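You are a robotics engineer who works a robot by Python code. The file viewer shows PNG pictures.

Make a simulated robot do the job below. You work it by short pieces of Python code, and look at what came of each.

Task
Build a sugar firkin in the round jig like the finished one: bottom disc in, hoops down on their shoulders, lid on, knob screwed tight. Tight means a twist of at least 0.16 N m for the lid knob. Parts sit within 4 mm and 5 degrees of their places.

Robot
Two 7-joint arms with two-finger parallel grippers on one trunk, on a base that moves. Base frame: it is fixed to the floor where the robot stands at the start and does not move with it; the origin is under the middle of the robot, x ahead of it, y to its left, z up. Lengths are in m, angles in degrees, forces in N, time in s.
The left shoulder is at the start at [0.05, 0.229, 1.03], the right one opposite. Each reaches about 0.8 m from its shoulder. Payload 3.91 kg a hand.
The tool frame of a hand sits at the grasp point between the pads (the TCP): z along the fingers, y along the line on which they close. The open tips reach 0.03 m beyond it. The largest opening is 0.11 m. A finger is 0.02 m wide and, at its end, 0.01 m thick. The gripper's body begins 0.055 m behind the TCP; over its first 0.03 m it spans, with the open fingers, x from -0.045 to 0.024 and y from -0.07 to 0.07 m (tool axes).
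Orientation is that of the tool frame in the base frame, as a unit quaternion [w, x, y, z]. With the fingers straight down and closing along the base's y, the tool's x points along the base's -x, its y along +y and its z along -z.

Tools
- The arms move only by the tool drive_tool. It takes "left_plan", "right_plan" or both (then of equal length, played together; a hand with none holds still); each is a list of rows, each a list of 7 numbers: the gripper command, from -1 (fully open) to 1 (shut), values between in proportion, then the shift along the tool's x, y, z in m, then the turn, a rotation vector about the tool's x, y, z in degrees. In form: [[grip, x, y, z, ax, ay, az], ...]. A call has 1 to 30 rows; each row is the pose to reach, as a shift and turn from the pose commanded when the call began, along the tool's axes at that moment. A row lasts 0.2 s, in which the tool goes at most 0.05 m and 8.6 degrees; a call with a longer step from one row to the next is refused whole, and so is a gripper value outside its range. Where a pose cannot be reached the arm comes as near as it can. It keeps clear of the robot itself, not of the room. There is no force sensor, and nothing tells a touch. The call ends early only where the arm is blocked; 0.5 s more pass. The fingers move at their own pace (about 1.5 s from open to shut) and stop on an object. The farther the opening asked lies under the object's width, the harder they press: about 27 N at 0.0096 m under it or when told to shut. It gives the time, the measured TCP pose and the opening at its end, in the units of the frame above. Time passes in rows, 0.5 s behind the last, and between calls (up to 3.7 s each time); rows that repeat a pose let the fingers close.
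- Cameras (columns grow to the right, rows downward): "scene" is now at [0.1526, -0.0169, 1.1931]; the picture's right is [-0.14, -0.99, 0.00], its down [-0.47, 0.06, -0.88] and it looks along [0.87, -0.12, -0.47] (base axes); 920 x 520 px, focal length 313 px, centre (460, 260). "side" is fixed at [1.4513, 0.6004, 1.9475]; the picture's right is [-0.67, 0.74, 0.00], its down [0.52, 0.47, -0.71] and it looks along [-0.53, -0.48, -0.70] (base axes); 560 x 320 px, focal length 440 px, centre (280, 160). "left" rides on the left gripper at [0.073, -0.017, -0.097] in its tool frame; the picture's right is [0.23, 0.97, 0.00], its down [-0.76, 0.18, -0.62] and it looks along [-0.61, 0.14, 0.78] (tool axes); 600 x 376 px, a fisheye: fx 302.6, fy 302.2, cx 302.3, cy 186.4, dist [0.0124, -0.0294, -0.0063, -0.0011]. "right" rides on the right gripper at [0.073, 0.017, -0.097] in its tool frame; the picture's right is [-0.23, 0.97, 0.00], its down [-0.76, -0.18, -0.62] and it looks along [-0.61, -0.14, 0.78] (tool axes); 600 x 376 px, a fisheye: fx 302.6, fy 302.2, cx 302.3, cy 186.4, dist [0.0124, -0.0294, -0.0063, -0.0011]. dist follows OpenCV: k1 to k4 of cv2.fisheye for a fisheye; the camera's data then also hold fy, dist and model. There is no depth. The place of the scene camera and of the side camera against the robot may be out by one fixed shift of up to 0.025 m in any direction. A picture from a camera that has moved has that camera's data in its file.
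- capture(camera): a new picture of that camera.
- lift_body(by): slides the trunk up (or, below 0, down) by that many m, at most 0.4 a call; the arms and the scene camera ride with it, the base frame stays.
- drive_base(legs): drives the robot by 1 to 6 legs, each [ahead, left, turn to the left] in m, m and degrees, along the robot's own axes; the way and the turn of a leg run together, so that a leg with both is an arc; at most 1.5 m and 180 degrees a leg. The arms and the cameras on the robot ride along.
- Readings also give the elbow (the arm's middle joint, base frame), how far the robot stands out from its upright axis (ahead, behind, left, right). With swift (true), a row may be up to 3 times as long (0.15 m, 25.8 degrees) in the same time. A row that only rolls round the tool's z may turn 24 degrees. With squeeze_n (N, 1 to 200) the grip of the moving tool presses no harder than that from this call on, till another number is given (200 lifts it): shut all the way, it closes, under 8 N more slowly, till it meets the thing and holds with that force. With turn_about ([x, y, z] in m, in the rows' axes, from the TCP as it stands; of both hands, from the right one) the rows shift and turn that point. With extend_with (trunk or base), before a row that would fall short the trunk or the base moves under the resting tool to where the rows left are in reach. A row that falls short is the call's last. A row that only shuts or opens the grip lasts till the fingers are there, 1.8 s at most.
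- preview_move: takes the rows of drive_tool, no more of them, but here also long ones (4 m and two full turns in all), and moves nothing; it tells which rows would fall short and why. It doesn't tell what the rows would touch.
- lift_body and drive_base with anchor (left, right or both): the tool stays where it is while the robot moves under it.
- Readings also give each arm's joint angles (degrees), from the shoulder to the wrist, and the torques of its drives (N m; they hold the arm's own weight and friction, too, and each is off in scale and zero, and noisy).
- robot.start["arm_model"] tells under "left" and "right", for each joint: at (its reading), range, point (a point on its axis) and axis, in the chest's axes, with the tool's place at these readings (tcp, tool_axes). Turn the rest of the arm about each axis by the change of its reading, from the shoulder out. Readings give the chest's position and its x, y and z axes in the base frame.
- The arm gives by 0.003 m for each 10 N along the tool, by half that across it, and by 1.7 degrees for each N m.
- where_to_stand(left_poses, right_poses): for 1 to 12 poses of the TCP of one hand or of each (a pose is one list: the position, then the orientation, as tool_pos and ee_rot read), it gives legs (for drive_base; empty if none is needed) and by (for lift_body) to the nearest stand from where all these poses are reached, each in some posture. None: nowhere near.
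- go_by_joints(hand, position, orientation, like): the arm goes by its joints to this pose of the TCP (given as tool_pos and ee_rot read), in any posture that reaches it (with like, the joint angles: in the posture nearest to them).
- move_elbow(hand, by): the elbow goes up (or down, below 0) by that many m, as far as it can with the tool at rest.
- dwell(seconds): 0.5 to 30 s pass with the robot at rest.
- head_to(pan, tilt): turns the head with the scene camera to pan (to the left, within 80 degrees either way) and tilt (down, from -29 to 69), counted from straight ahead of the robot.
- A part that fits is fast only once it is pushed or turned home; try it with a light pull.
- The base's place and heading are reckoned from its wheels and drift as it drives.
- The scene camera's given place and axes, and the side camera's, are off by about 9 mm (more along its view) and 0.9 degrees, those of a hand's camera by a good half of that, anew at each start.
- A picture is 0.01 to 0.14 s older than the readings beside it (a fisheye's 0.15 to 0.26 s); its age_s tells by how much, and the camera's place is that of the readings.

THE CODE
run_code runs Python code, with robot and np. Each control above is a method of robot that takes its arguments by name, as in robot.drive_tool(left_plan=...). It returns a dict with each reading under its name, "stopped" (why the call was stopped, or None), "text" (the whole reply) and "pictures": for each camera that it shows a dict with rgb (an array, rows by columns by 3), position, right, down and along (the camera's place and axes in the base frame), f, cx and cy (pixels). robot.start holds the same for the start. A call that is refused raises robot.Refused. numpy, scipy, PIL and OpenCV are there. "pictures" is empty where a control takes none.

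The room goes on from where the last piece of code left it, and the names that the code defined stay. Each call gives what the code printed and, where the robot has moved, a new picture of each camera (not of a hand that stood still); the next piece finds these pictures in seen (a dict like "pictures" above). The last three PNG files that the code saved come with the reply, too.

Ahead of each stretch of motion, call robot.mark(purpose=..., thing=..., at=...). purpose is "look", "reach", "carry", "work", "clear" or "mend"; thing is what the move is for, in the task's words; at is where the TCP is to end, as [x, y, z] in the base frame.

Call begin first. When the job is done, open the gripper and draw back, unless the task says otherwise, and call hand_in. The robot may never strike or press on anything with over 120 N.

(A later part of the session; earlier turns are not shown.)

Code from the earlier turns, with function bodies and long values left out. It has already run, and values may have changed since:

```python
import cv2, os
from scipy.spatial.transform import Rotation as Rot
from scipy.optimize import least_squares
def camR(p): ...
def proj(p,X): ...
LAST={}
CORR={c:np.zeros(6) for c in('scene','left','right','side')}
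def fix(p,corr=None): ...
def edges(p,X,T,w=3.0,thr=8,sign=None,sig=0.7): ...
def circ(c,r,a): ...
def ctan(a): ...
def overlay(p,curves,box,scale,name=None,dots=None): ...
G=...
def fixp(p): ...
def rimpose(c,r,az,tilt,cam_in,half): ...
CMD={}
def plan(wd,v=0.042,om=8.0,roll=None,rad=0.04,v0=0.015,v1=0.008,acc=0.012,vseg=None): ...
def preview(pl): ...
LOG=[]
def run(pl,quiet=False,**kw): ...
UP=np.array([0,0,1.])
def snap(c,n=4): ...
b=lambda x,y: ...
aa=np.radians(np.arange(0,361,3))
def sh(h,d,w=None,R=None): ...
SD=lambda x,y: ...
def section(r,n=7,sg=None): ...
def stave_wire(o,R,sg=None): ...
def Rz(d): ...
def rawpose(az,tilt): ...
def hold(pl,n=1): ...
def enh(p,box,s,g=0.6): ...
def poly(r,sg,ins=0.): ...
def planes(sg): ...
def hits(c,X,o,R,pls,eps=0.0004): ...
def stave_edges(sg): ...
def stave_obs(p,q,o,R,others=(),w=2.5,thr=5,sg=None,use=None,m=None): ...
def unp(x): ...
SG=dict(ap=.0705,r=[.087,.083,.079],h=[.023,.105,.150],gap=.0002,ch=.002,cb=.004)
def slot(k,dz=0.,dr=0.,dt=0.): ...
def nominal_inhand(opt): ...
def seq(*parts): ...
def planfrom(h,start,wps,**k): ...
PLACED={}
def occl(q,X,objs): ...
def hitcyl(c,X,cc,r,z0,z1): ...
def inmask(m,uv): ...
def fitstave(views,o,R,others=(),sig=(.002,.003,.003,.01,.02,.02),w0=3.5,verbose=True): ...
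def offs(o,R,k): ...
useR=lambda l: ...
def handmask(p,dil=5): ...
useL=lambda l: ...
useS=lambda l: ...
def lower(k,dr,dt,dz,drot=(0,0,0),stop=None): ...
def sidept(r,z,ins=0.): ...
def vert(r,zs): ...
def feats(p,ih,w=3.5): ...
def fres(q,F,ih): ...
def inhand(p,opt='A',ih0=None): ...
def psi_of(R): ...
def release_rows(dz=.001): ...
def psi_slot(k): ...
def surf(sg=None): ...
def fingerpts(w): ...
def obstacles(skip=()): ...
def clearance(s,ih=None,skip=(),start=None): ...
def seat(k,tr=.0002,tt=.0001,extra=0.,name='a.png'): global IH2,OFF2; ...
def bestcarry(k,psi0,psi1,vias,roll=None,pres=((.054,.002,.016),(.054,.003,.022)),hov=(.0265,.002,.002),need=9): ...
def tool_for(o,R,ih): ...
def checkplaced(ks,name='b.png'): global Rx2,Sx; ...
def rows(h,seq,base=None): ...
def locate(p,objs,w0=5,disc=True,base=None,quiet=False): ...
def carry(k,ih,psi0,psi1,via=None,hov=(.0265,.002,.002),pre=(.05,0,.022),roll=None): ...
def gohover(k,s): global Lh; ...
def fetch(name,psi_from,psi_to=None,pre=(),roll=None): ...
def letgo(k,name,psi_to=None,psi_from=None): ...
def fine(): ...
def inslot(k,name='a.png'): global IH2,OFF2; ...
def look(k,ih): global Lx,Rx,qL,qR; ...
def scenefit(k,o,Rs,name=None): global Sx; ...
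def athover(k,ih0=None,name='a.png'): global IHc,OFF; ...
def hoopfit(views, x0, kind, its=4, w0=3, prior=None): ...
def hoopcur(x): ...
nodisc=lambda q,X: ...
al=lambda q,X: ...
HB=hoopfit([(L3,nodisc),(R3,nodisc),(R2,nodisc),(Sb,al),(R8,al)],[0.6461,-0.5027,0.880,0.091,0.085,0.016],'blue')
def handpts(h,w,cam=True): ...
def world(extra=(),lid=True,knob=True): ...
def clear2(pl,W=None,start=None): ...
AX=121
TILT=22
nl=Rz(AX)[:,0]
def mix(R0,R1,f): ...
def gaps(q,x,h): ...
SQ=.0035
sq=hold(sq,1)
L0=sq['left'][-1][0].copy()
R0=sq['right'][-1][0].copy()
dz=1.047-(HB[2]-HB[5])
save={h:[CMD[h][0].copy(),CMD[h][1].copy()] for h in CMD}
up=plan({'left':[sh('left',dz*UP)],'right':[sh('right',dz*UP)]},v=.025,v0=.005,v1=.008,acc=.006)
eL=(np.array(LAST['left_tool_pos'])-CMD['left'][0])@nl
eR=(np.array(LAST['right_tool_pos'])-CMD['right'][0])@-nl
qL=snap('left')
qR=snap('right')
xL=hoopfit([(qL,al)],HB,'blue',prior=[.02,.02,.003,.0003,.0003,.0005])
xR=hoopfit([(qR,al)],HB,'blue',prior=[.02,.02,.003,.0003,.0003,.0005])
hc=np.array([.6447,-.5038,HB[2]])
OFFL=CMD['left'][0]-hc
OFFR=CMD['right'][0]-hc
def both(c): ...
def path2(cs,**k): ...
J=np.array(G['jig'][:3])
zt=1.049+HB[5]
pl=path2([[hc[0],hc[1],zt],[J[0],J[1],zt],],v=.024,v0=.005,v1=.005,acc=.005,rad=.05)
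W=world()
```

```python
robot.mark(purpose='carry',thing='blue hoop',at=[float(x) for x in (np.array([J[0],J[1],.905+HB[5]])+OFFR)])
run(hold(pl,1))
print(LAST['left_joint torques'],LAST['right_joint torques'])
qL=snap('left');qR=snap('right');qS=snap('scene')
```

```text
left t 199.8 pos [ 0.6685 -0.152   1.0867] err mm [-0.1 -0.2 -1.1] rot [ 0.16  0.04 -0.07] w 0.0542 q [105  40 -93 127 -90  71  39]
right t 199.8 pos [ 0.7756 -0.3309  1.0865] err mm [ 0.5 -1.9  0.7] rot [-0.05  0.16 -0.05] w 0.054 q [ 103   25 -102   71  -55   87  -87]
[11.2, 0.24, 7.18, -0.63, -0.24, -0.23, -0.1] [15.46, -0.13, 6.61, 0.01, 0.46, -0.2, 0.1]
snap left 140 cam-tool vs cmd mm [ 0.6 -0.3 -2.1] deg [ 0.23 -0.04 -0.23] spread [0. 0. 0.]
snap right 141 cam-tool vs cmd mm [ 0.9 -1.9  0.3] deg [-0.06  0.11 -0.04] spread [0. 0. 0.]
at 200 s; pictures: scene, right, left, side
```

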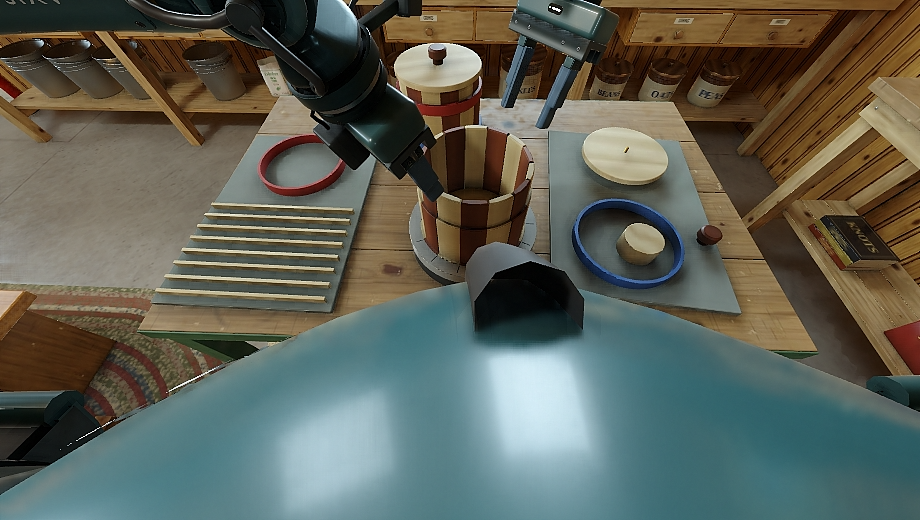

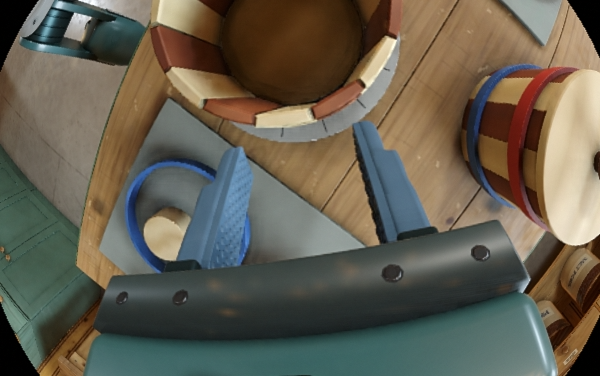

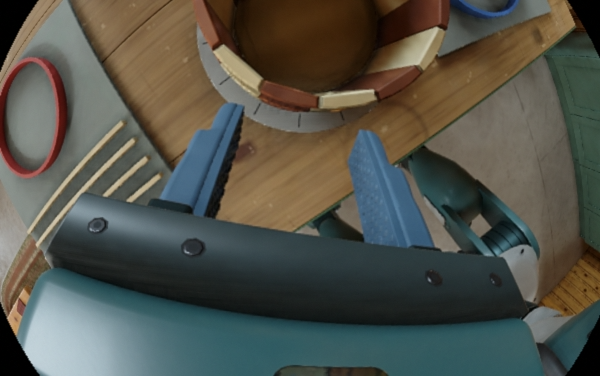

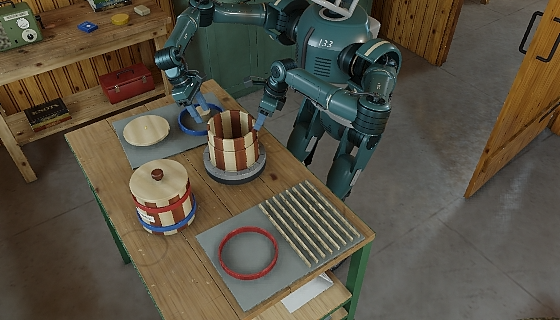

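```python
xN=hoopfit([(qS,al),(qR,al)],HB,'blue',w0=6,prior=[.02,.02,.001,.0003,.0003,.0005])
xN2=hoopfit([(qS,al)],HB,'blue',w0=6,prior=[.02,.02,.0003,.0003,.0003,.0005])
print(HB,xN-HB,xN2-HB)
overlay(fixp(qS),hoopcur(HB),(540,170,740,310),5,'a.png')
overlay(fixp(qR),hoopcur(HB),(100,130,280,290),5,'b.png')
print(len(LOG))
for i,(c,l) in enumerate(LOG[:14]):
    print(i,l['time_s'],np.round(c['left'][0],4),np.round(c['right'][0],4),'d',np.linalg.norm(c['left'][0]-c['right'][0]).round(4),np.linalg.norm(np.array(l['left_tool_pos'])-l['right_tool_pos']).round(4),l['left_joint torques'],l['right_joint torques'])
for i,(c,l) in enumerate(LOG[-3:]):
    print(i,l['time_s'],np.round(c['left'][0],4),np.round(c['right'][0],4),'d',np.linalg.norm(c['left'][0]-c['right'][0]).round(4),np.linalg.norm(np.array(l['left_tool_pos'])-l['right_tool_pos']).round(4),l['left_joint torques'],l['right_joint torques'],l['chest position'],l['left_elbow'],l['right_elbow'])
```

```text
scene 142 ot 70 -0.03;   scene 142 it 62 -0.08;   scene 142 it2 52 0.07;   scene 142 ib 58 -0.09;   scene 142 ob 36 0.01;   right 141 ot 40 0.15;   right 141 it 25 0.23;   right 141 it2 15 -1.3;   right 141 ib 33 0.44;   right 141 ob 7 -1.42;
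blue [ 0.6514 -0.4991  0.8865  0.0891  0.0836  0.0198]
   scene 142 ot 70 0.0;   scene 142 it 62 0.0;   scene 142 it2 52 -0.05;   scene 142 ib 58 -0.05;   scene 142 ob 37 -0.08;
blue [ 0.6525 -0.5003  0.8846  0.0896  0.084   0.0198]
[ 0.6453 -0.5025  0.8846  0.0898  0.0844  0.0197] [ 0.006   0.0034  0.0018 -0.0007 -0.0008  0.    ] [ 0.0072  0.0022 -0.     -0.0002 -0.0004  0.0001]
56
0 13.7 [ 0.6694 -0.2843  1.1192] [ 0.6167 -0.5365  1.1292] d 0.2579 0.2605 [12.74, 2.74, 7.08, -1.92, -0.01, -0.3, -0.15] [9.56, -5.05, 6.78, 0.24, 0.33, -0.1, 0.1]
1 16.0 [ 0.6451 -0.4235  0.9319] [ 0.6294 -0.6032  0.9319] d 0.1804 0.1834 [12.97, 0.77, 6.52, -1.16, -0.1, -0.46, -0.06] [9.81, -1.45, 6.88, 1.09, 0.31, -0.09, 0.13]
2 16.9 [ 0.644  -0.4362  0.9301] [ 0.6314 -0.5924  0.9297] d 0.1568 0.1628 [13.09, -0.74, 8.82, -1.77, 0.09, -1.52, -0.11] [9.86, -4.6, 7.37, 3.84, 1.58, -0.26, 0.15]
3 20.9 [ 0.7269 -0.1677  0.941 ] [ 0.7148 -0.3175  0.9406] d 0.1503 0.1591 [13.48, -2.27, 10.34, 0.63, 0.5, -1.97, -0.07] [13.17, -3.69, 9.68, 1.57, 1.0, -2.04, 0.2]
4 23.0 [ 0.7282 -0.154   0.9345] [ 0.7136 -0.3318  0.9341] d 0.1783 0.1748 [12.34, 0.6, 5.36, 0.26, -0.1, 0.29, -0.21] [11.74, 1.22, 4.06, -0.23, -0.34, 0.48, 0.14]
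5 26.3 [0.6566 0.0206 1.0635] [ 0.705 -0.49   1.055] d 0.513 0.5147 [8.33, -3.36, 6.05, -0.76, -0.09, -0.11, -0.06] [11.31, 1.34, 7.11, 1.33, 0.92, 0.09, 0.07]
6 28.2 [0.6614 0.0372 1.012 ] [ 0.7043 -0.4903  1.054 ] d 0.5309 0.5299 [8.83, -2.67, 6.76, 0.17, -0.02, -0.05, -0.08] [11.41, 1.81, 7.02, 1.32, 0.99, 0.12, 0.07]
7 31.1 [ 0.6465 -0.2251  1.0529] [ 0.7043 -0.4903  1.054 ] d 0.2715 0.2692 [12.24, 2.36, 6.95, -1.46, -0.06, -0.1, -0.18] [11.64, 1.75, 7.04, 1.4, 1.01, 0.14, 0.04]
8 32.9 [ 0.6488 -0.2245  1.0284] [ 0.7043 -0.4903  1.054 ] d 0.2728 0.2709 [12.17, 1.61, 6.92, -1.12, 0.1, -0.02, -0.08] [11.54, 1.69, 6.9, 1.46, 1.04, 0.13, 0.11]
9 36.8 [0.7119 0.0252 1.012 ] [ 0.7043 -0.4903  1.054 ] d 0.5173 0.5157 [10.31, -2.35, 7.01, 0.01, 0.01, -0.05, -0.13] [11.21, 1.41, 7.09, 1.32, 1.04, 0.16, 0.07]
10 40.1 [ 0.6466 -0.2607  1.0552] [ 0.7043 -0.4903  1.054 ] d 0.2368 0.2356 [13.0, 2.76, 7.05, -2.14, 0.06, 0.07, -0.11] [11.55, 1.62, 6.9, 1.29, 1.0, 0.09, 0.12]
11 42.0 [ 0.6477 -0.2563  1.0298] [ 0.7043 -0.4903  1.054 ] d 0.242 0.2399 [11.98, 2.08, 6.94, -1.62, 0.17, 0.0, -0.15] [11.39, 1.65, 6.84, 1.56, 1.04, 0.13, 0.09]
12 46.5 [0.6779 0.103  1.012 ] [ 0.7043 -0.4903  1.054 ] d 0.5954 0.5929 [7.54, -3.39, 6.85, 0.37, -0.01, -0.04, -0.11] [11.65, 1.78, 6.85, 1.36, 1.0, 0.14, 0.08]
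13 50.4 [ 0.663  -0.2923  1.0545] [ 0.7043 -0.4903  1.054 ] d 0.2022 0.2008 [13.46, 3.32, 6.91, -2.0, 0.02, 0.07, -0.14] [11.63, 1.76, 6.93, 1.51, 1.04, 0.08, 0.12]
0 193.7 [ 0.5866 -0.4047  0.9017] [ 0.7036 -0.5995  0.9017] d 0.2273 0.2254 [11.11, 1.01, 6.94, 0.31, -0.39, -0.21, -0.08] [13.19, 0.06, 5.92, 0.42, 0.36, 0.17, 0.15] [0.2865, -0.1506, 1.2021] [0.6404, -0.0877, 1.2011] [0.4591, -0.6507, 1.1815]
1 194.9 [ 0.592  -0.4137  0.9037] [ 0.6984 -0.5909  0.9017] d 0.2068 0.2094 [13.33, 0.56, 9.15, -1.29, -1.24, -0.92, -0.15] [12.09, -2.38, 5.98, 2.74, 1.77, 0.73, 0.33] [0.2849, -0.1502, 1.1987] [0.6429, -0.085, 1.1829] [0.4563, -0.6541, 1.1838]
2 199.8 [ 0.6686 -0.1518  1.0878] [ 0.7751 -0.329   1.0858] d 0.2068 0.2085 [11.2, 0.24, 7.18, -0.63, -0.24, -0.23, -0.1] [15.46, -0.13, 6.61, 0.01, 0.46, -0.2, 0.1] [0.2855, -0.1514, 1.2012] [0.6398, 0.2062, 1.2661] [0.5544, -0.5452, 1.2651]
at 200 s; pictures: a.png, b.png
```

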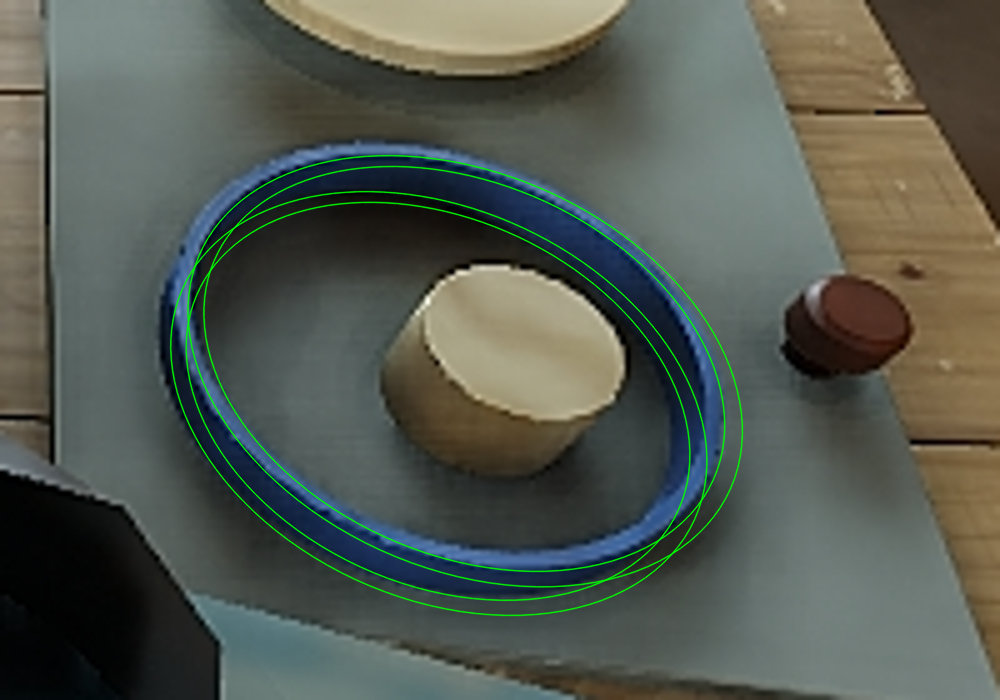

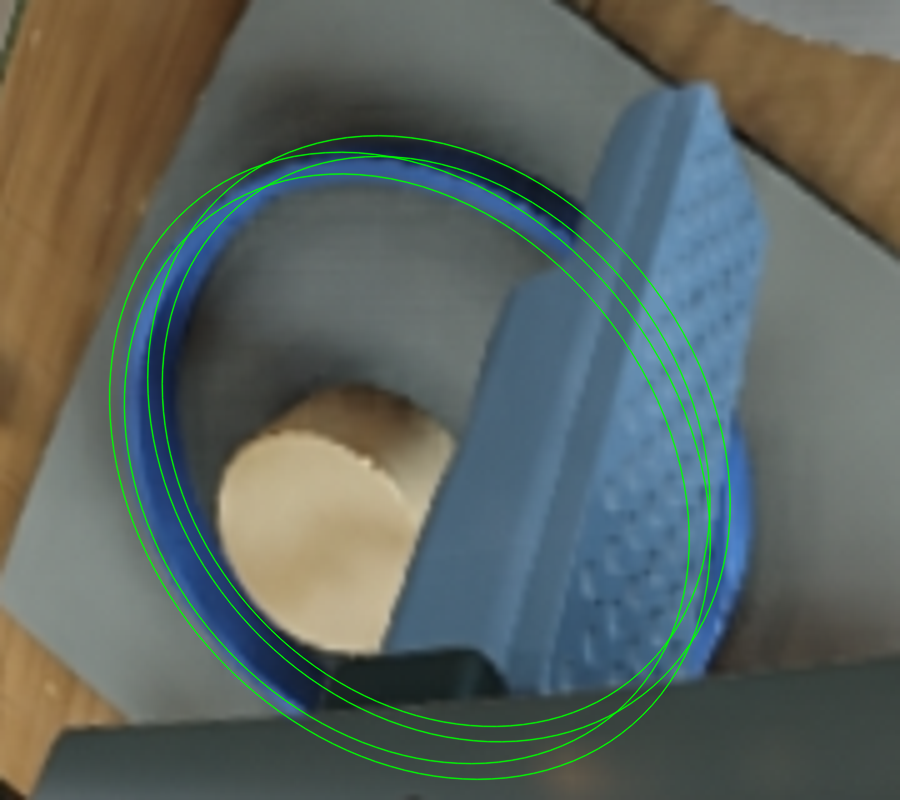

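```python
HB0=HB.copy(); HB=HB.copy(); HB[:2]=[.652,-.4997]
HALF=.033; HC=HB[:3]-.008*UP
pl_,Rl=rimpose(HC,HB[3],AX,TILT,1,HALF); pr_,Rr=rimpose(HC,HB[3],AX+180,TILT,1,HALF); pl_=pl_+.001*UP
SQ=.007; W2=2*HALF
zc=CMD['left'][0][2]
def over(p,z): return np.array([p[0],p[1],z])
wl=[(over(pl_+nl*.008,zc),Rl,W2),(pl_+nl*.008+.03*UP,Rl,W2),(pl_+nl*.007,Rl,W2)]
wr=[(over(pr_-nl*.007,zc),Rr,W2),(pr_-nl*.007+.03*UP,Rr,W2),(pr_-nl*.006,Rr,W2)]
pl=plan({'left':wl,'right':wr},rad=.06,v1=.005)
print(len(pl['left'])); preview(pl)
ring=np.vstack([circ(HB[:3]-z*UP,r,aa) for z in(0,.01,.0197) for r in(HB[3],HB[4])])
_=clear2(pl); _=clear2(pl,world([ring]))
```

```text
13
13 rows: every row is in reach
left [27 24 29 25 24 41 67 65 45 40 38 36 36]
right [ 35  49  74 107 142 163 153 120  80  42  20   9   6]
between [ 87  88  91  93  96  98 101 102 102 102 101 100 100]
left [27 24 29 25 24 41 67 65 45 40 25  8  7]
right [ 35  49  74 107 142 163 153 120  80  42  20   6   6]
between [ 87  88  91  93  96  98 101 102 102 102 101 100 100]
at 200 s; pictures: scene, side
```

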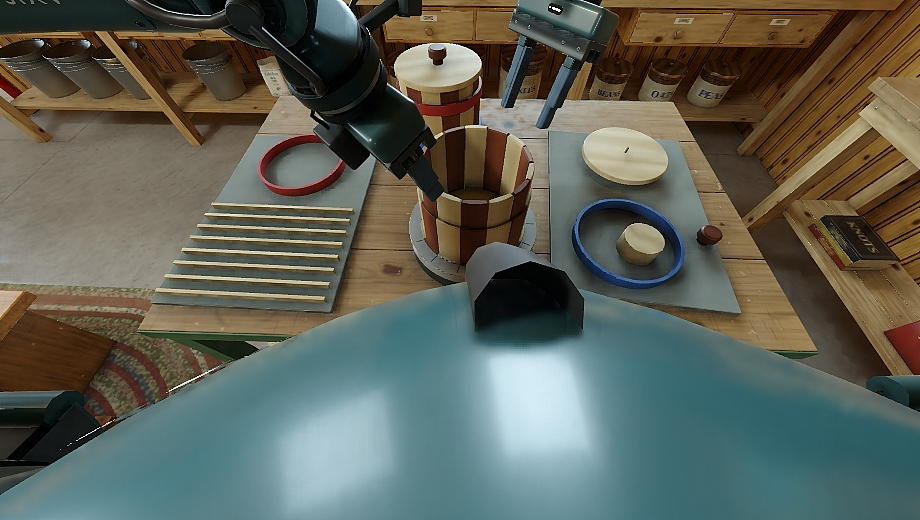

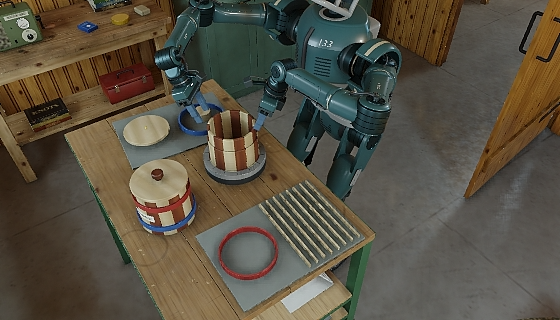

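```python
Wd=world()
for ax in(121,118,116,114):
    for hf in(.027,.030,.033):
        n_=np.array([np.cos(np.radians(ax)),np.sin(np.radians(ax)),0])
        a,Ra=rimpose(HC,HB[3],ax,TILT,1,hf); b,Rb=rimpose(HC,HB[3],ax+180,TILT,1,hf)
        print(ax,hf,[int(min(Wd.query(p+z*UP+handpts(h,2*hf)@R.T)[0].min() for z in(0,.02,.04,.06))*1e3) for h,p,R in(('left',a+n_*.007,Ra),('right',b-n_*.006,Rb))])
```

```text
121 0.027 [36, 9]
121 0.03 [36, 7]
121 0.033 [36, 5]
118 0.027 [26, 13]
118 0.03 [26, 11]
118 0.033 [26, 9]
116 0.027 [19, 15]
116 0.03 [19, 12]
116 0.033 [19, 9]
114 0.027 [12, 11]
114 0.03 [12, 8]
114 0.033 [12, 5]
at 200 s; pictures: none, as the robot has not moved
```

```python
AX=118;HALF=.030;W2=2*HALF; nl=np.array([np.cos(np.radians(AX)),np.sin(np.radians(AX)),0])
pl_,Rl=rimpose(HC,HB[3],AX,TILT,1,HALF); pr_,Rr=rimpose(HC,HB[3],AX+180,TILT,1,HALF); pl_=pl_+.001*UP
wl=[(over(pl_+nl*.009,zc),Rl,W2),(pl_+nl*.009+.03*UP,Rl,W2),(pl_+nl*.007,Rl,W2)]
wr=[(over(pr_-nl*.007,zc),Rr,W2),(pr_-nl*.007+.03*UP,Rr,W2),(pr_-nl*.006,Rr,W2)]
d=np.r_[J[:2]-HB[:2],0]
test=plan({'left':wl+[(over(pl_,zc),Rl,W2),(over(pl_+d,zc),Rl,W2),(pl_+d+.04*UP,Rl,W2)],'right':wr+[(over(pr_,zc),Rr,W2),(over(pr_+d,zc),Rr,W2),(pr_+d+.04*UP,Rr,W2)]},v=.049,v0=.049,v1=.049,rad=.02)
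print(len(test['left'])); preview(test)
pl=plan({'left':wl,'right':wr},rad=.06,v1=.005)
c=clear2(pl,world([ring]))
assert min(c['left'].min(),c['right'].min())>=5
robot.mark(purpose='mend',thing='blue hoop',at=[float(x) for x in pr_])
run(hold(pl,1))
qL=snap('left');qR=snap('right')
xL=hoopfit([(qL,al)],HB,'blue',prior=[.02,.02,.003,.0003,.0003,.0005])
xR=hoopfit([(qR,al)],HB,'blue',prior=[.02,.02,.003,.0003,.0003,.0005])
gaps(qL,xL,'left');gaps(qR,xR,'right'); print(LAST['left_joint torques'],LAST['right_joint torques'])
```

```text
21
21 rows: every row is in reach
left [27 24 29 26 24 38 64 60 36 30 26  8  7]
right [ 35  49  75 108 144 163 155 121  81  44  25   7   6]
between [ 87  89  92  95  97 100 104 105 105 105 104 103 102]
left t 202.9 pos [ 0.5995 -0.4012  0.9013] err mm [ 0.2 -0.5 -0.4] rot [0.11 0.15 0.08] w 0.0595 q [  88  -13 -111   88 -111   57   59]
right t 202.9 pos [ 0.7044 -0.5977  0.9005] err mm [ 0.2  0.1 -0.2] rot [ 0.04 -0.11  0.07] w 0.0592 q [  87   53 -110   66  -62   80 -122]
snap left 143 cam-tool vs cmd mm [-0.9 -0.3 -1.1] deg [0.21 0.15 0.08] spread [0. 0. 0.]
snap right 144 cam-tool vs cmd mm [ 1.2 -1.1 -0.5] deg [-0.06 -0.11  0.17] spread [0. 0. 0.]
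   left 143 ot 49 -0.02;   left 143 it 23 0.04;   left 143 ib 21 -0.07;
blue [ 0.652  -0.4996  0.8864  0.0897  0.0845  0.0199]
   right 144 ot 54 -0.04;   right 144 it 37 0.07;   right 144 ib 33 -0.01;
blue [ 0.6527 -0.5001  0.8858  0.0898  0.0845  0.0198]
left tool [ 0.5984 -0.4009  0.9007] cmd [ 0.5993 -0.4007  0.9017] read [0.5995, -0.4012, 0.9013]
   0.01 [(6.5, -10.0), (7.0, -9.9)]
   -0.01 [(24.4, -17.4), (24.8, -17.3)]
  centre in tool [ 0.099  -0.0008  0.0548]
right tool [ 0.7054 -0.5989  0.9002] cmd [ 0.7042 -0.5978  0.9007] read [0.7044, -0.5977, 0.9005]
   0.01 [(6.5, -9.7), (6.4, -9.6)]
   -0.01 [(24.3, -17.1), (24.2, -17.1)]
  centre in tool [0.0986 0.0002 0.0552]
[12.27, 0.38, 7.85, 0.45, -0.2, -0.14, -0.12] [13.31, 0.08, 6.03, -0.15, 0.44, 0.15, 0.08]
at 203 s; pictures: scene, right, left, side
```

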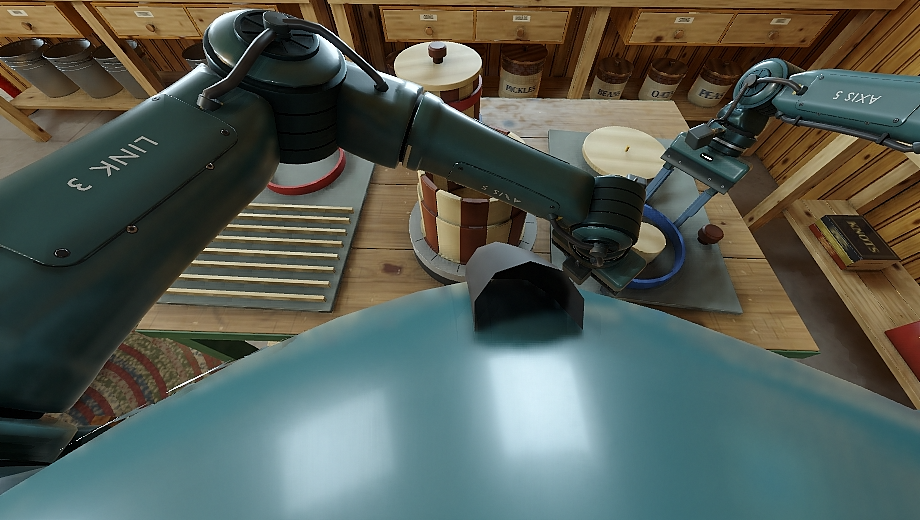

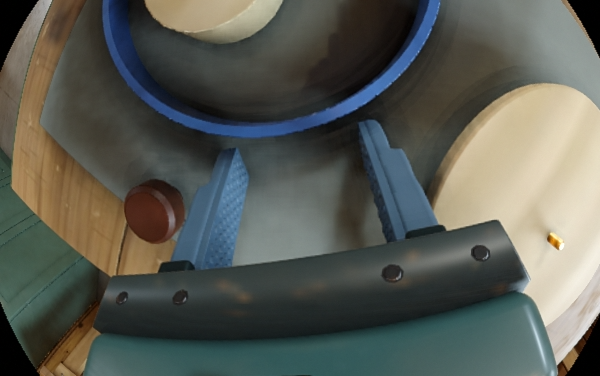

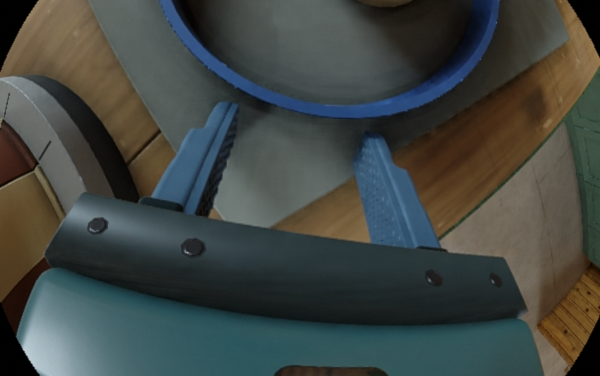

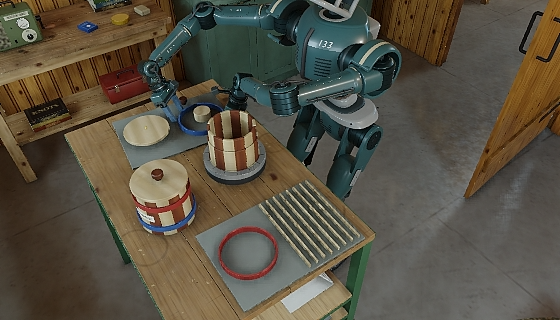

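```python
sq=hold(plan({'left':[sh('left',-nl*(.0067+SQ)+.0018*UP)],'right':[sh('right',nl*(.0065+SQ)+.0015*UP)]},v=.005,v0=.005,v1=.003),1)
L0=sq['left'][-1][0].copy(); R0=sq['right'][-1][0].copy()
for z in(.002,.007,.014,.021,.026,.028,.028):
    sq['left'].append((L0+z*UP,Rl,W2)); sq['right'].append((R0+z*UP,Rr,W2))
robot.mark(purpose='mend',thing='blue hoop',at=[float(x) for x in R0+.028*UP])
run(sq)
print('d cmd',np.linalg.norm(CMD['left'][0]-CMD['right'][0]),'meas',np.linalg.norm(np.array(LAST['left_tool_pos'])-LAST['right_tool_pos']),LAST['left_joint torques'],LAST['right_joint torques'])
qL=snap('left');qR=snap('right');qS=snap('scene')
x0=HB.copy(); x0[2]+=.028
xL=hoopfit([(qL,al)],x0,'blue',w0=6,prior=[.02,.02,.003,.0003,.0003,.0005])
xR=hoopfit([(qR,al)],x0,'blue',w0=6,prior=[.02,.02,.003,.0003,.0003,.0005])
gaps(qL,xL,'left');gaps(qR,xR,'right')
```

```text
left t 205.3 pos [ 0.6026 -0.4094  0.9302] err mm [-3.2  3.4 -1.3] rot [1.15 0.74 0.03] w 0.0594 q [  91  -14 -107   87 -106   60   55]
right t 205.3 pos [ 0.6994 -0.5909  0.9332] err mm [ 1.6 -5.   3. ] rot [-0.92 -0.72 -0.25] w 0.06 q [  91   56 -109   72  -64   81 -117]
d cmd 0.196107659958093 meas 0.2057218753560253 [14.12, 0.73, 10.48, -4.16, -2.46, -2.11, -0.17] [10.49, -4.0, 6.09, 5.44, 3.23, 1.44, 0.18]
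snap left 145 cam-tool vs cmd mm [-2.5  5.4 -2.1] deg [1.25 0.72 0.02] spread [0. 0. 0.]
snap right 146 cam-tool vs cmd mm [ 1.5 -6.2  2.3] deg [-0.99 -0.75 -0.2 ] spread [0. 0. 0.]
   left 145 ot 46 -0.01;   left 145 it 41 0.09;   left 145 ib 33 -0.08;
blue [ 0.6521 -0.4993  0.9147  0.0897  0.0847  0.0205]
   right 146 ot 50 -0.05;   right 146 it 45 -0.02;   right 146 ib 58 -0.0;
blue [ 0.651  -0.5004  0.9156  0.0897  0.0845  0.0197]
left tool [ 0.6033 -0.4074  0.9294] cmd [ 0.6058 -0.4128  0.9315] read [0.6026, -0.4094, 0.9302]
   0.01 [(-0.5, -9.8), (-0.5, -9.8)]
   -0.01 [(17.4, -16.9), (17.4, -16.8)]
  centre in tool [0.0923 0.     0.0504]
right tool [ 0.6993 -0.5922  0.9325] cmd [ 0.6978 -0.5859  0.9302] read [0.6994, -0.5909, 0.9332]
   0.01 [(-0.8, -7.6), (-0.8, -7.4)]
   -0.01 [(17.0, -14.7), (17.0, -14.5)]
  centre in tool [0.0909 0.     0.0526]
at 205 s; pictures: scene, right, left, side
```

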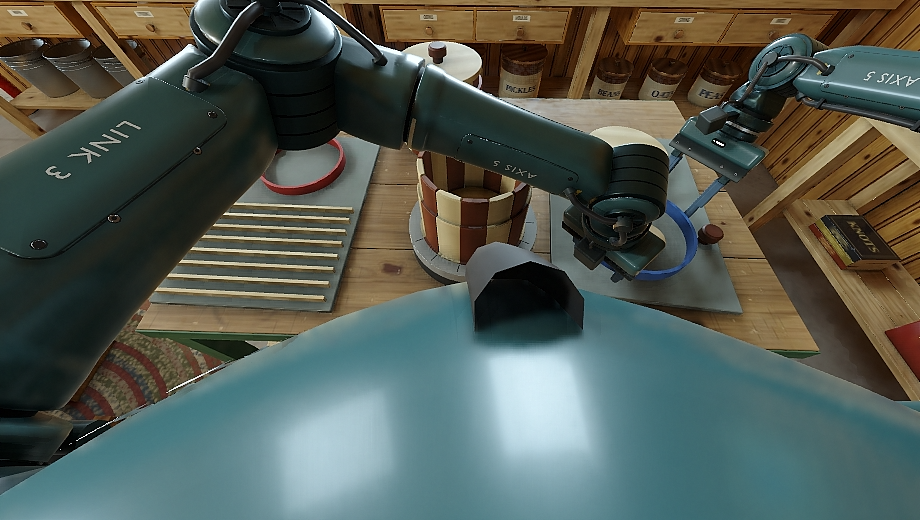

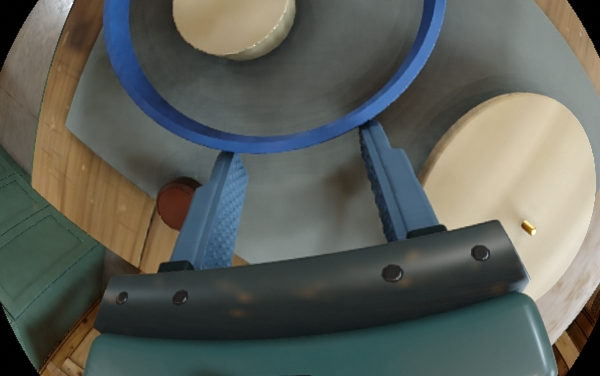

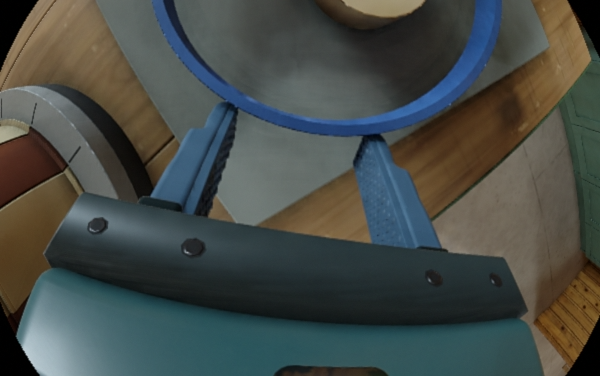

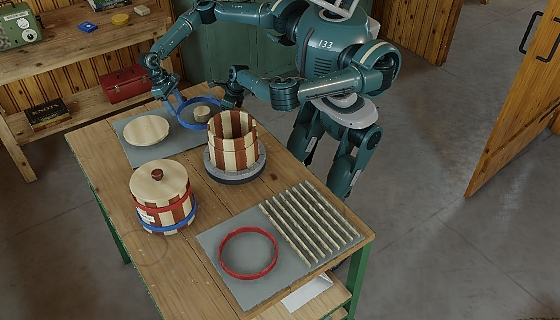

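```python
hc=np.array([.6516,-.4998,.9135])
OFFL=CMD['left'][0]-hc; OFFR=CMD['right'][0]-hc
zt=1.049+HB[5]
pl=path2([[hc[0],hc[1],zt],[J[0],J[1],zt],],v=.02,v0=.004,v1=.004,acc=.004,rad=.05)
print(len(pl['left'])); c=clear2(pl)
print('hoop',[int(Wd.query(circ(r[0]-OFFL-HB[5]*UP,.087,aa))[0].min()*1e3) for r in pl['left']])
robot.mark(purpose='carry',thing='blue hoop',at=[float(x) for x in (np.array([J[0],J[1],.905+HB[5]])+OFFR)])
run(hold(pl,1))
print('d cmd',np.linalg.norm(CMD['left'][0]-CMD['right'][0]),'meas',np.linalg.norm(np.array(LAST['left_tool_pos'])-LAST['right_tool_pos']),LAST['left_joint torques'],LAST['right_joint torques'])
qL=snap('left');qR=snap('right');qS=snap('scene')
```

```text
24
left [29 31 31 32 39 42 54 68 78 70 54 38 26 23 24 29 32 27 25 24 23 26 29 30]
right [ 28  31  39  53  70  89 108 128 147 158 162 164 149 131 113  96  81  66  52  41  35  31  30  29]
between [75 75 75 75 75 75 75 75 75 75 75 75 75 75 75 75 75 75 75 75 75 75 75 75]
hoop [33, 35, 40, 52, 68, 86, 97, 99, 90, 75, 57, 38, 22, 17, 17, 17, 17, 17, 17, 17, 17, 17, 17, 18]
left t 210.5 pos [ 0.674  -0.1513  1.0857] err mm [-1.5  3.6 -1.1] rot [1.25 0.7  0.11] w 0.0601 q [104  40 -93 124 -88  72  34]
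right t 210.5 pos [ 0.7702 -0.3344  1.0855] err mm [ 2.6 -6.4  0. ] rot [-1.01 -0.38 -0.34] w 0.0598 q [ 104   28 -101   75  -56   86  -82]
d cmd 0.19610765995809304 meas 0.20683348374960953 [12.34, -2.03, 9.92, -3.18, -1.66, -2.78, -0.05] [13.98, -6.2, 9.06, 3.87, 3.45, -0.76, 0.17]
snap left 148 cam-tool vs cmd mm [-2.8  4.6 -1.1] deg [1.18 0.57 0.11] spread [0. 0. 0.]
snap right 149 cam-tool vs cmd mm [ 2.8 -7.2  0.6] deg [-1.11 -0.54 -0.29] spread [0. 0. 0.]
at 210 s; pictures: scene, right, left, side
```

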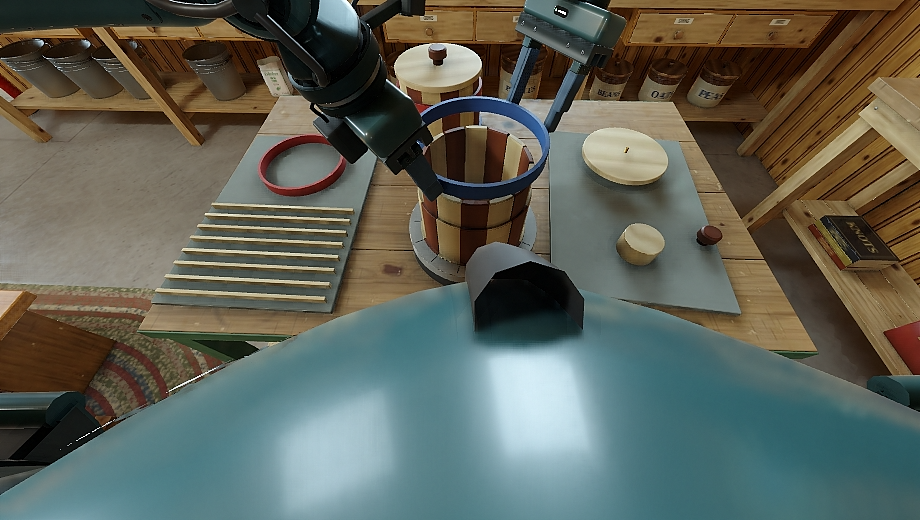

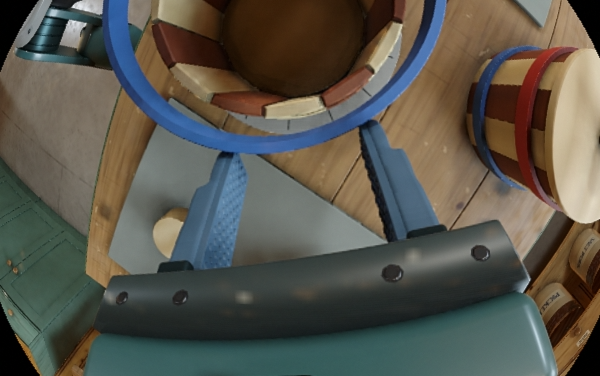

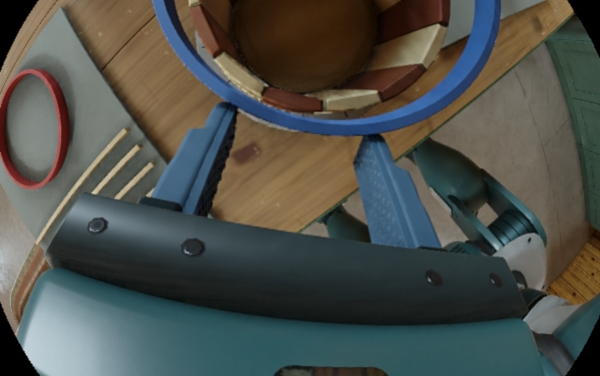

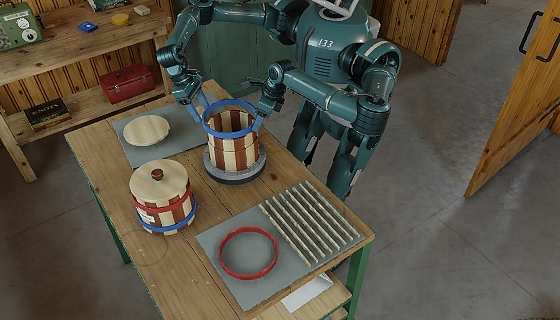

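```python
print(SG)
def ringpts(x,r,dz,a):
    R=Rot.from_rotvec([x[6],x[7],0]).as_matrix() if len(x)>6 else np.eye(3)
    return np.array(x[:3])+circ([0,0,-dz],r,a)@R.T
def hoopcur2(x): return [ringpts(x,x[i],d*x[5],aa) for d in(0,1) for i in(3,4)]
def ringmask(q,x,dil=2,vis=None):
    m=np.zeros(q['rgb'].shape[:2],np.uint8); a=np.radians(np.arange(0,361,3.)); cs=[ringpts(x,x[i],d*x[5],a) for d,i in((0,3),(0,4),(1,4),(1,3))]
    fr=np.all([(c-q['position'])@q['along']>.01 for c in cs],0); U=[proj(q,c) for c in cs]
    for k in range(len(a)-1):
        if fr[k] and fr[k+1] and (vis is None or vis(cs[0][k:k+1])[0]): cv2.fillConvexPoly(m,cv2.convexHull(np.round(np.vstack([u[k:k+2] for u in U])).astype(np.int32)),1)
    return cv2.dilate(m,np.ones((2*dil+1,2*dil+1),np.uint8))>0
def hoopfit2(views,x0,kind,its=4,w0=3,prior=(.02,.02,.02,.0002,.0002,.0003,.1,.1),quiet=False,objs=None):
    x0=np.r_[x0,0,0][:8].astype(float); x=x0.copy(); a=np.radians(np.arange(0,360,2.5))
    for it in range(its):
        obs=[]
        for p in views:
            q=fixp(p); r=p['rgb'].astype(float); v=(r[...,2]-r[...,0]) if kind=='blue' else (r[...,0]-r[...,1]-np.maximum(r[...,1]-r[...,2],0)); qc=dict(q,rgb=np.repeat((128+v)[...,None],3,2)); m=handmask(p,3)
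            X0=ringpts(x,x[3],0,a); D=q['position']-X0; facing=(D*(X0-x[:3])).sum(1)/x[3]/np.linalg.norm(D,axis=1)
            for nm,rr,dz,cond,qq in(('ot',3,0,facing<.03,qc),('it',4,0,facing<-.12,q),('it2',4,0,facing>0,qc),('ib',4,1,facing<-.15,qc),('ob',3,1,facing>.15,qc)):
                X=ringpts(x,x[rr],dz*x[5],a); uv,n,ok=edges(qq,X,ctan(a),w0 if it==0 else 1.5,6); ok&=cond&~inmask(m,uv)
                if objs: ok&=occl(q,X,objs)
                obs.append((q,nm,rr,dz,a[ok],uv[ok],n[ok]))
        def f(x): return np.concatenate([((proj(q,ringpts(x,x[rr],dz*x[5],aa_))-uv)*n).sum(1) for q,nm,rr,dz,aa_,uv,n in obs if len(aa_)]+[(x-x0)/prior])
        s=least_squares(f,x,loss='cauchy',f_scale=.5,x_scale=.001); x=s.x
    if not quiet:
        for q,nm,rr,dz,aa_,uv,n in obs:
            if len(aa_): print(' ',q['cam'][0],nm,len(aa_),np.median(((proj(q,ringpts(x,x[rr],dz*x[5],aa_))-uv)*n).sum(1)).round(2),end=';')
        print()
    print(kind,[p['cam'] for p in views],'off jig mm',np.round((x[:2]-J[:2])*1e3,1),'top %.4f'%x[2],'dims',np.round(x[3:6]*1e3,1),'tilt',np.round(np.degrees(x[6:]),2)); return x
x0=np.r_[J[:2],zt,.0897,.0845,.0198]
qS['boxes']=[(300,40,445,205)]
hL=hoopfit2([qL],x0,'blue',w0=6);hR=hoopfit2([qR],x0,'blue',w0=6);hS=hoopfit2([qS],x0,'blue',w0=5);hA=hoopfit2([qL,qR,qS],x0,'blue',w0=6)
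```

```text
{'ap': 0.0705, 'r': [0.087, 0.083, 0.079], 'h': [0.023, 0.105, 0.15], 'gap': 0.0002, 'ch': 0.002, 'cb': 0.004}
  l ot 56 -0.09;  l it 50 0.06;  l ib 45 0.01;
blue ['left'] off jig mm [ 0.2 -0.1] top 1.0706 dims [89.7 84.6 19.8] tilt [-0.05 -0.41]
  r ot 61 -0.1;  r it 56 0.01;  r ib 70 -0.01;
blue ['right'] off jig mm [ 0.7 -1.6] top 1.0703 dims [89.7 84.5 19.8] tilt [0.4  0.03]
  s ot 55 0.02;  s it 41 -0.02;  s it2 37 0.01;  s ib 51 0.01;  s ob 34 -0.01;
blue ['scene'] off jig mm [ 3.6 -2.8] top 1.0685 dims [89.7 84.5 19.8] tilt [0.4  0.07]
  l ot 56 -0.01;  l it 50 0.1;  l ib 44 -0.02;  r ot 61 -0.02;  r it 56 0.2;  r ib 65 -0.04;  s ot 55 -0.04;  s it 38 -0.02;  s it2 18 -1.14;  s ib 51 0.09;  s ob 16 -1.04;
blue ['left', 'right', 'scene'] off jig mm [ 0.4 -0.7] top 1.0696 dims [90.3 85.2 20. ] tilt [-0.18 -0.22]
at 210 s; pictures: none, as the robot has not moved
```

```python
def regst(p,rings=(),w0=3,quiet=False,use=None,sig=(.001,.001,.001,.002,.002,.002)):
    X,T,Lb=stave_edges(SG); x=np.zeros(6); objs=[slot(k) for k in range(14)] if use=='ideal' else list(PLACED.values())
    for it,w in enumerate((w0,2,1.5)):
        q=fix(p,CORR[p['cam']]+x); m=handmask(p,3)
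        for r in rings: m=m|ringmask(q,r,3)
        XS=[];UV=[];NN=[];LL=[]
        for k,(o,R) in enumerate(objs):
            i,uv,n=stave_obs(p,q,o,R,[v for j,v in enumerate(objs) if j!=k],w=w,thr=8,m=m,use=lambda l:l in('v0_0','v1_0','v2_0','v0_5','v1_5','v2_5','top_5','top_1','top_2','top_3','v2_1','v2_4','v1_1','v1_4'))
            XS.append(o+X[i]@R.T);UV.append(uv);NN.append(n);LL.append(Lb[i])
        Xw,uv,n,ll=map(np.concatenate,(XS,UV,NN,LL))
        f=lambda x:np.r_[((proj(fix(p,CORR[p['cam']]+x),Xw)-uv)*n).sum(1)/1.5,x/sig]
        s=least_squares(f,x,loss='cauchy',f_scale=1,x_scale=.001); x=s.x
    p['dp']=x; p['dots']=uv; r=s.fun[:-6]*1.5
    if not quiet: print('reg',p['cam'],len(uv),'med %.2f'%np.median(np.abs(r)),'shift base mm',np.round(camR(p)@x[:3]*1e3,1),'rot mrad',np.round(camR(p)@x[3:]*1e3,1),{str(l):(int((ll==l).sum()),round(float(np.median(r[ll==l])),1)) for l in sorted(set(ll))})
    return fixp(p)
for p,h in((qL,hL),(qR,hR),(qS,hS)):
    p.pop('dp',None); regst(p,[h])
hL=hoopfit2([qL],hL,'blue');hR=hoopfit2([qR],hR,'blue');hS=hoopfit2([qS],hS,'blue');hA=hoopfit2([qL,qR],hA,'blue')
tops=[stave_wire(*PLACED[k])[-5] for k in PLACED]
overlay(fixp(qL),tops+hoopcur2(hL),(140,0,520,160),3,'a.png');overlay(fixp(qR),tops+hoopcur2(hR),(90,0,470,170),3,'b.png');overlay(fixp(qS),tops+hoopcur2(hS),(400,85,560,290),4.5,'c.png');
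```

```text
reg left 32 med 0.67 shift base mm [1.9 0.8 1.6] rot mrad [-0.1 -0.3  0.1] {'top_1': (9, -0.6), 'top_2': (2, 0.4), 'top_3': (5, -0.7), 'top_5': (16, -0.4)}
reg right 63 med 0.43 shift base mm [-0.3 -0.6 -3.3] rot mrad [0.1 0.3 0.1] {'top_1': (13, -0.2), 'top_2': (12, -0.1), 'top_3': (14, 0.1), 'top_5': (24, -0.1)}
reg scene 73 med 0.29 shift base mm [ 1.9 -0.1 -2.5] rot mrad [0.3 0.3 0.4] {'top_1': (16, 0.0), 'top_2': (13, 0.1), 'top_3': (14, -0.1), 'top_5': (30, -0.3)}
  l ot 56 -0.09;  l it 50 0.05;  l ib 45 0.0;
blue ['left'] off jig mm [2.1 0.6] top 1.0723 dims [89.6 84.6 19.8] tilt [-0.05 -0.45]
  r ot 61 -0.09;  r it 56 0.0;  r ib 70 -0.01;
blue ['right'] off jig mm [ 0.4 -2.2] top 1.0670 dims [89.7 84.5 19.8] tilt [0.41 0.04]
  s ot 55 0.02;  s it 41 -0.02;  s it2 37 0.02;  s ib 51 0.01;  s ob 34 -0.01;
blue ['scene'] off jig mm [ 5.6 -2.7] top 1.0658 dims [89.7 84.5 19.9] tilt [0.41 0.07]
  l ot 35 0.23;  l it 48 0.22;  l ib 35 -0.22;  r ot 61 -0.22;  r it 56 -0.01;  r ib 65 0.01;
blue ['left', 'right'] off jig mm [ 0.1 -1.4] top 1.0658 dims [90.4 85.2 20.6] tilt [-0.41  0.15]
at 210 s; pictures: a.png, b.png, c.png
```

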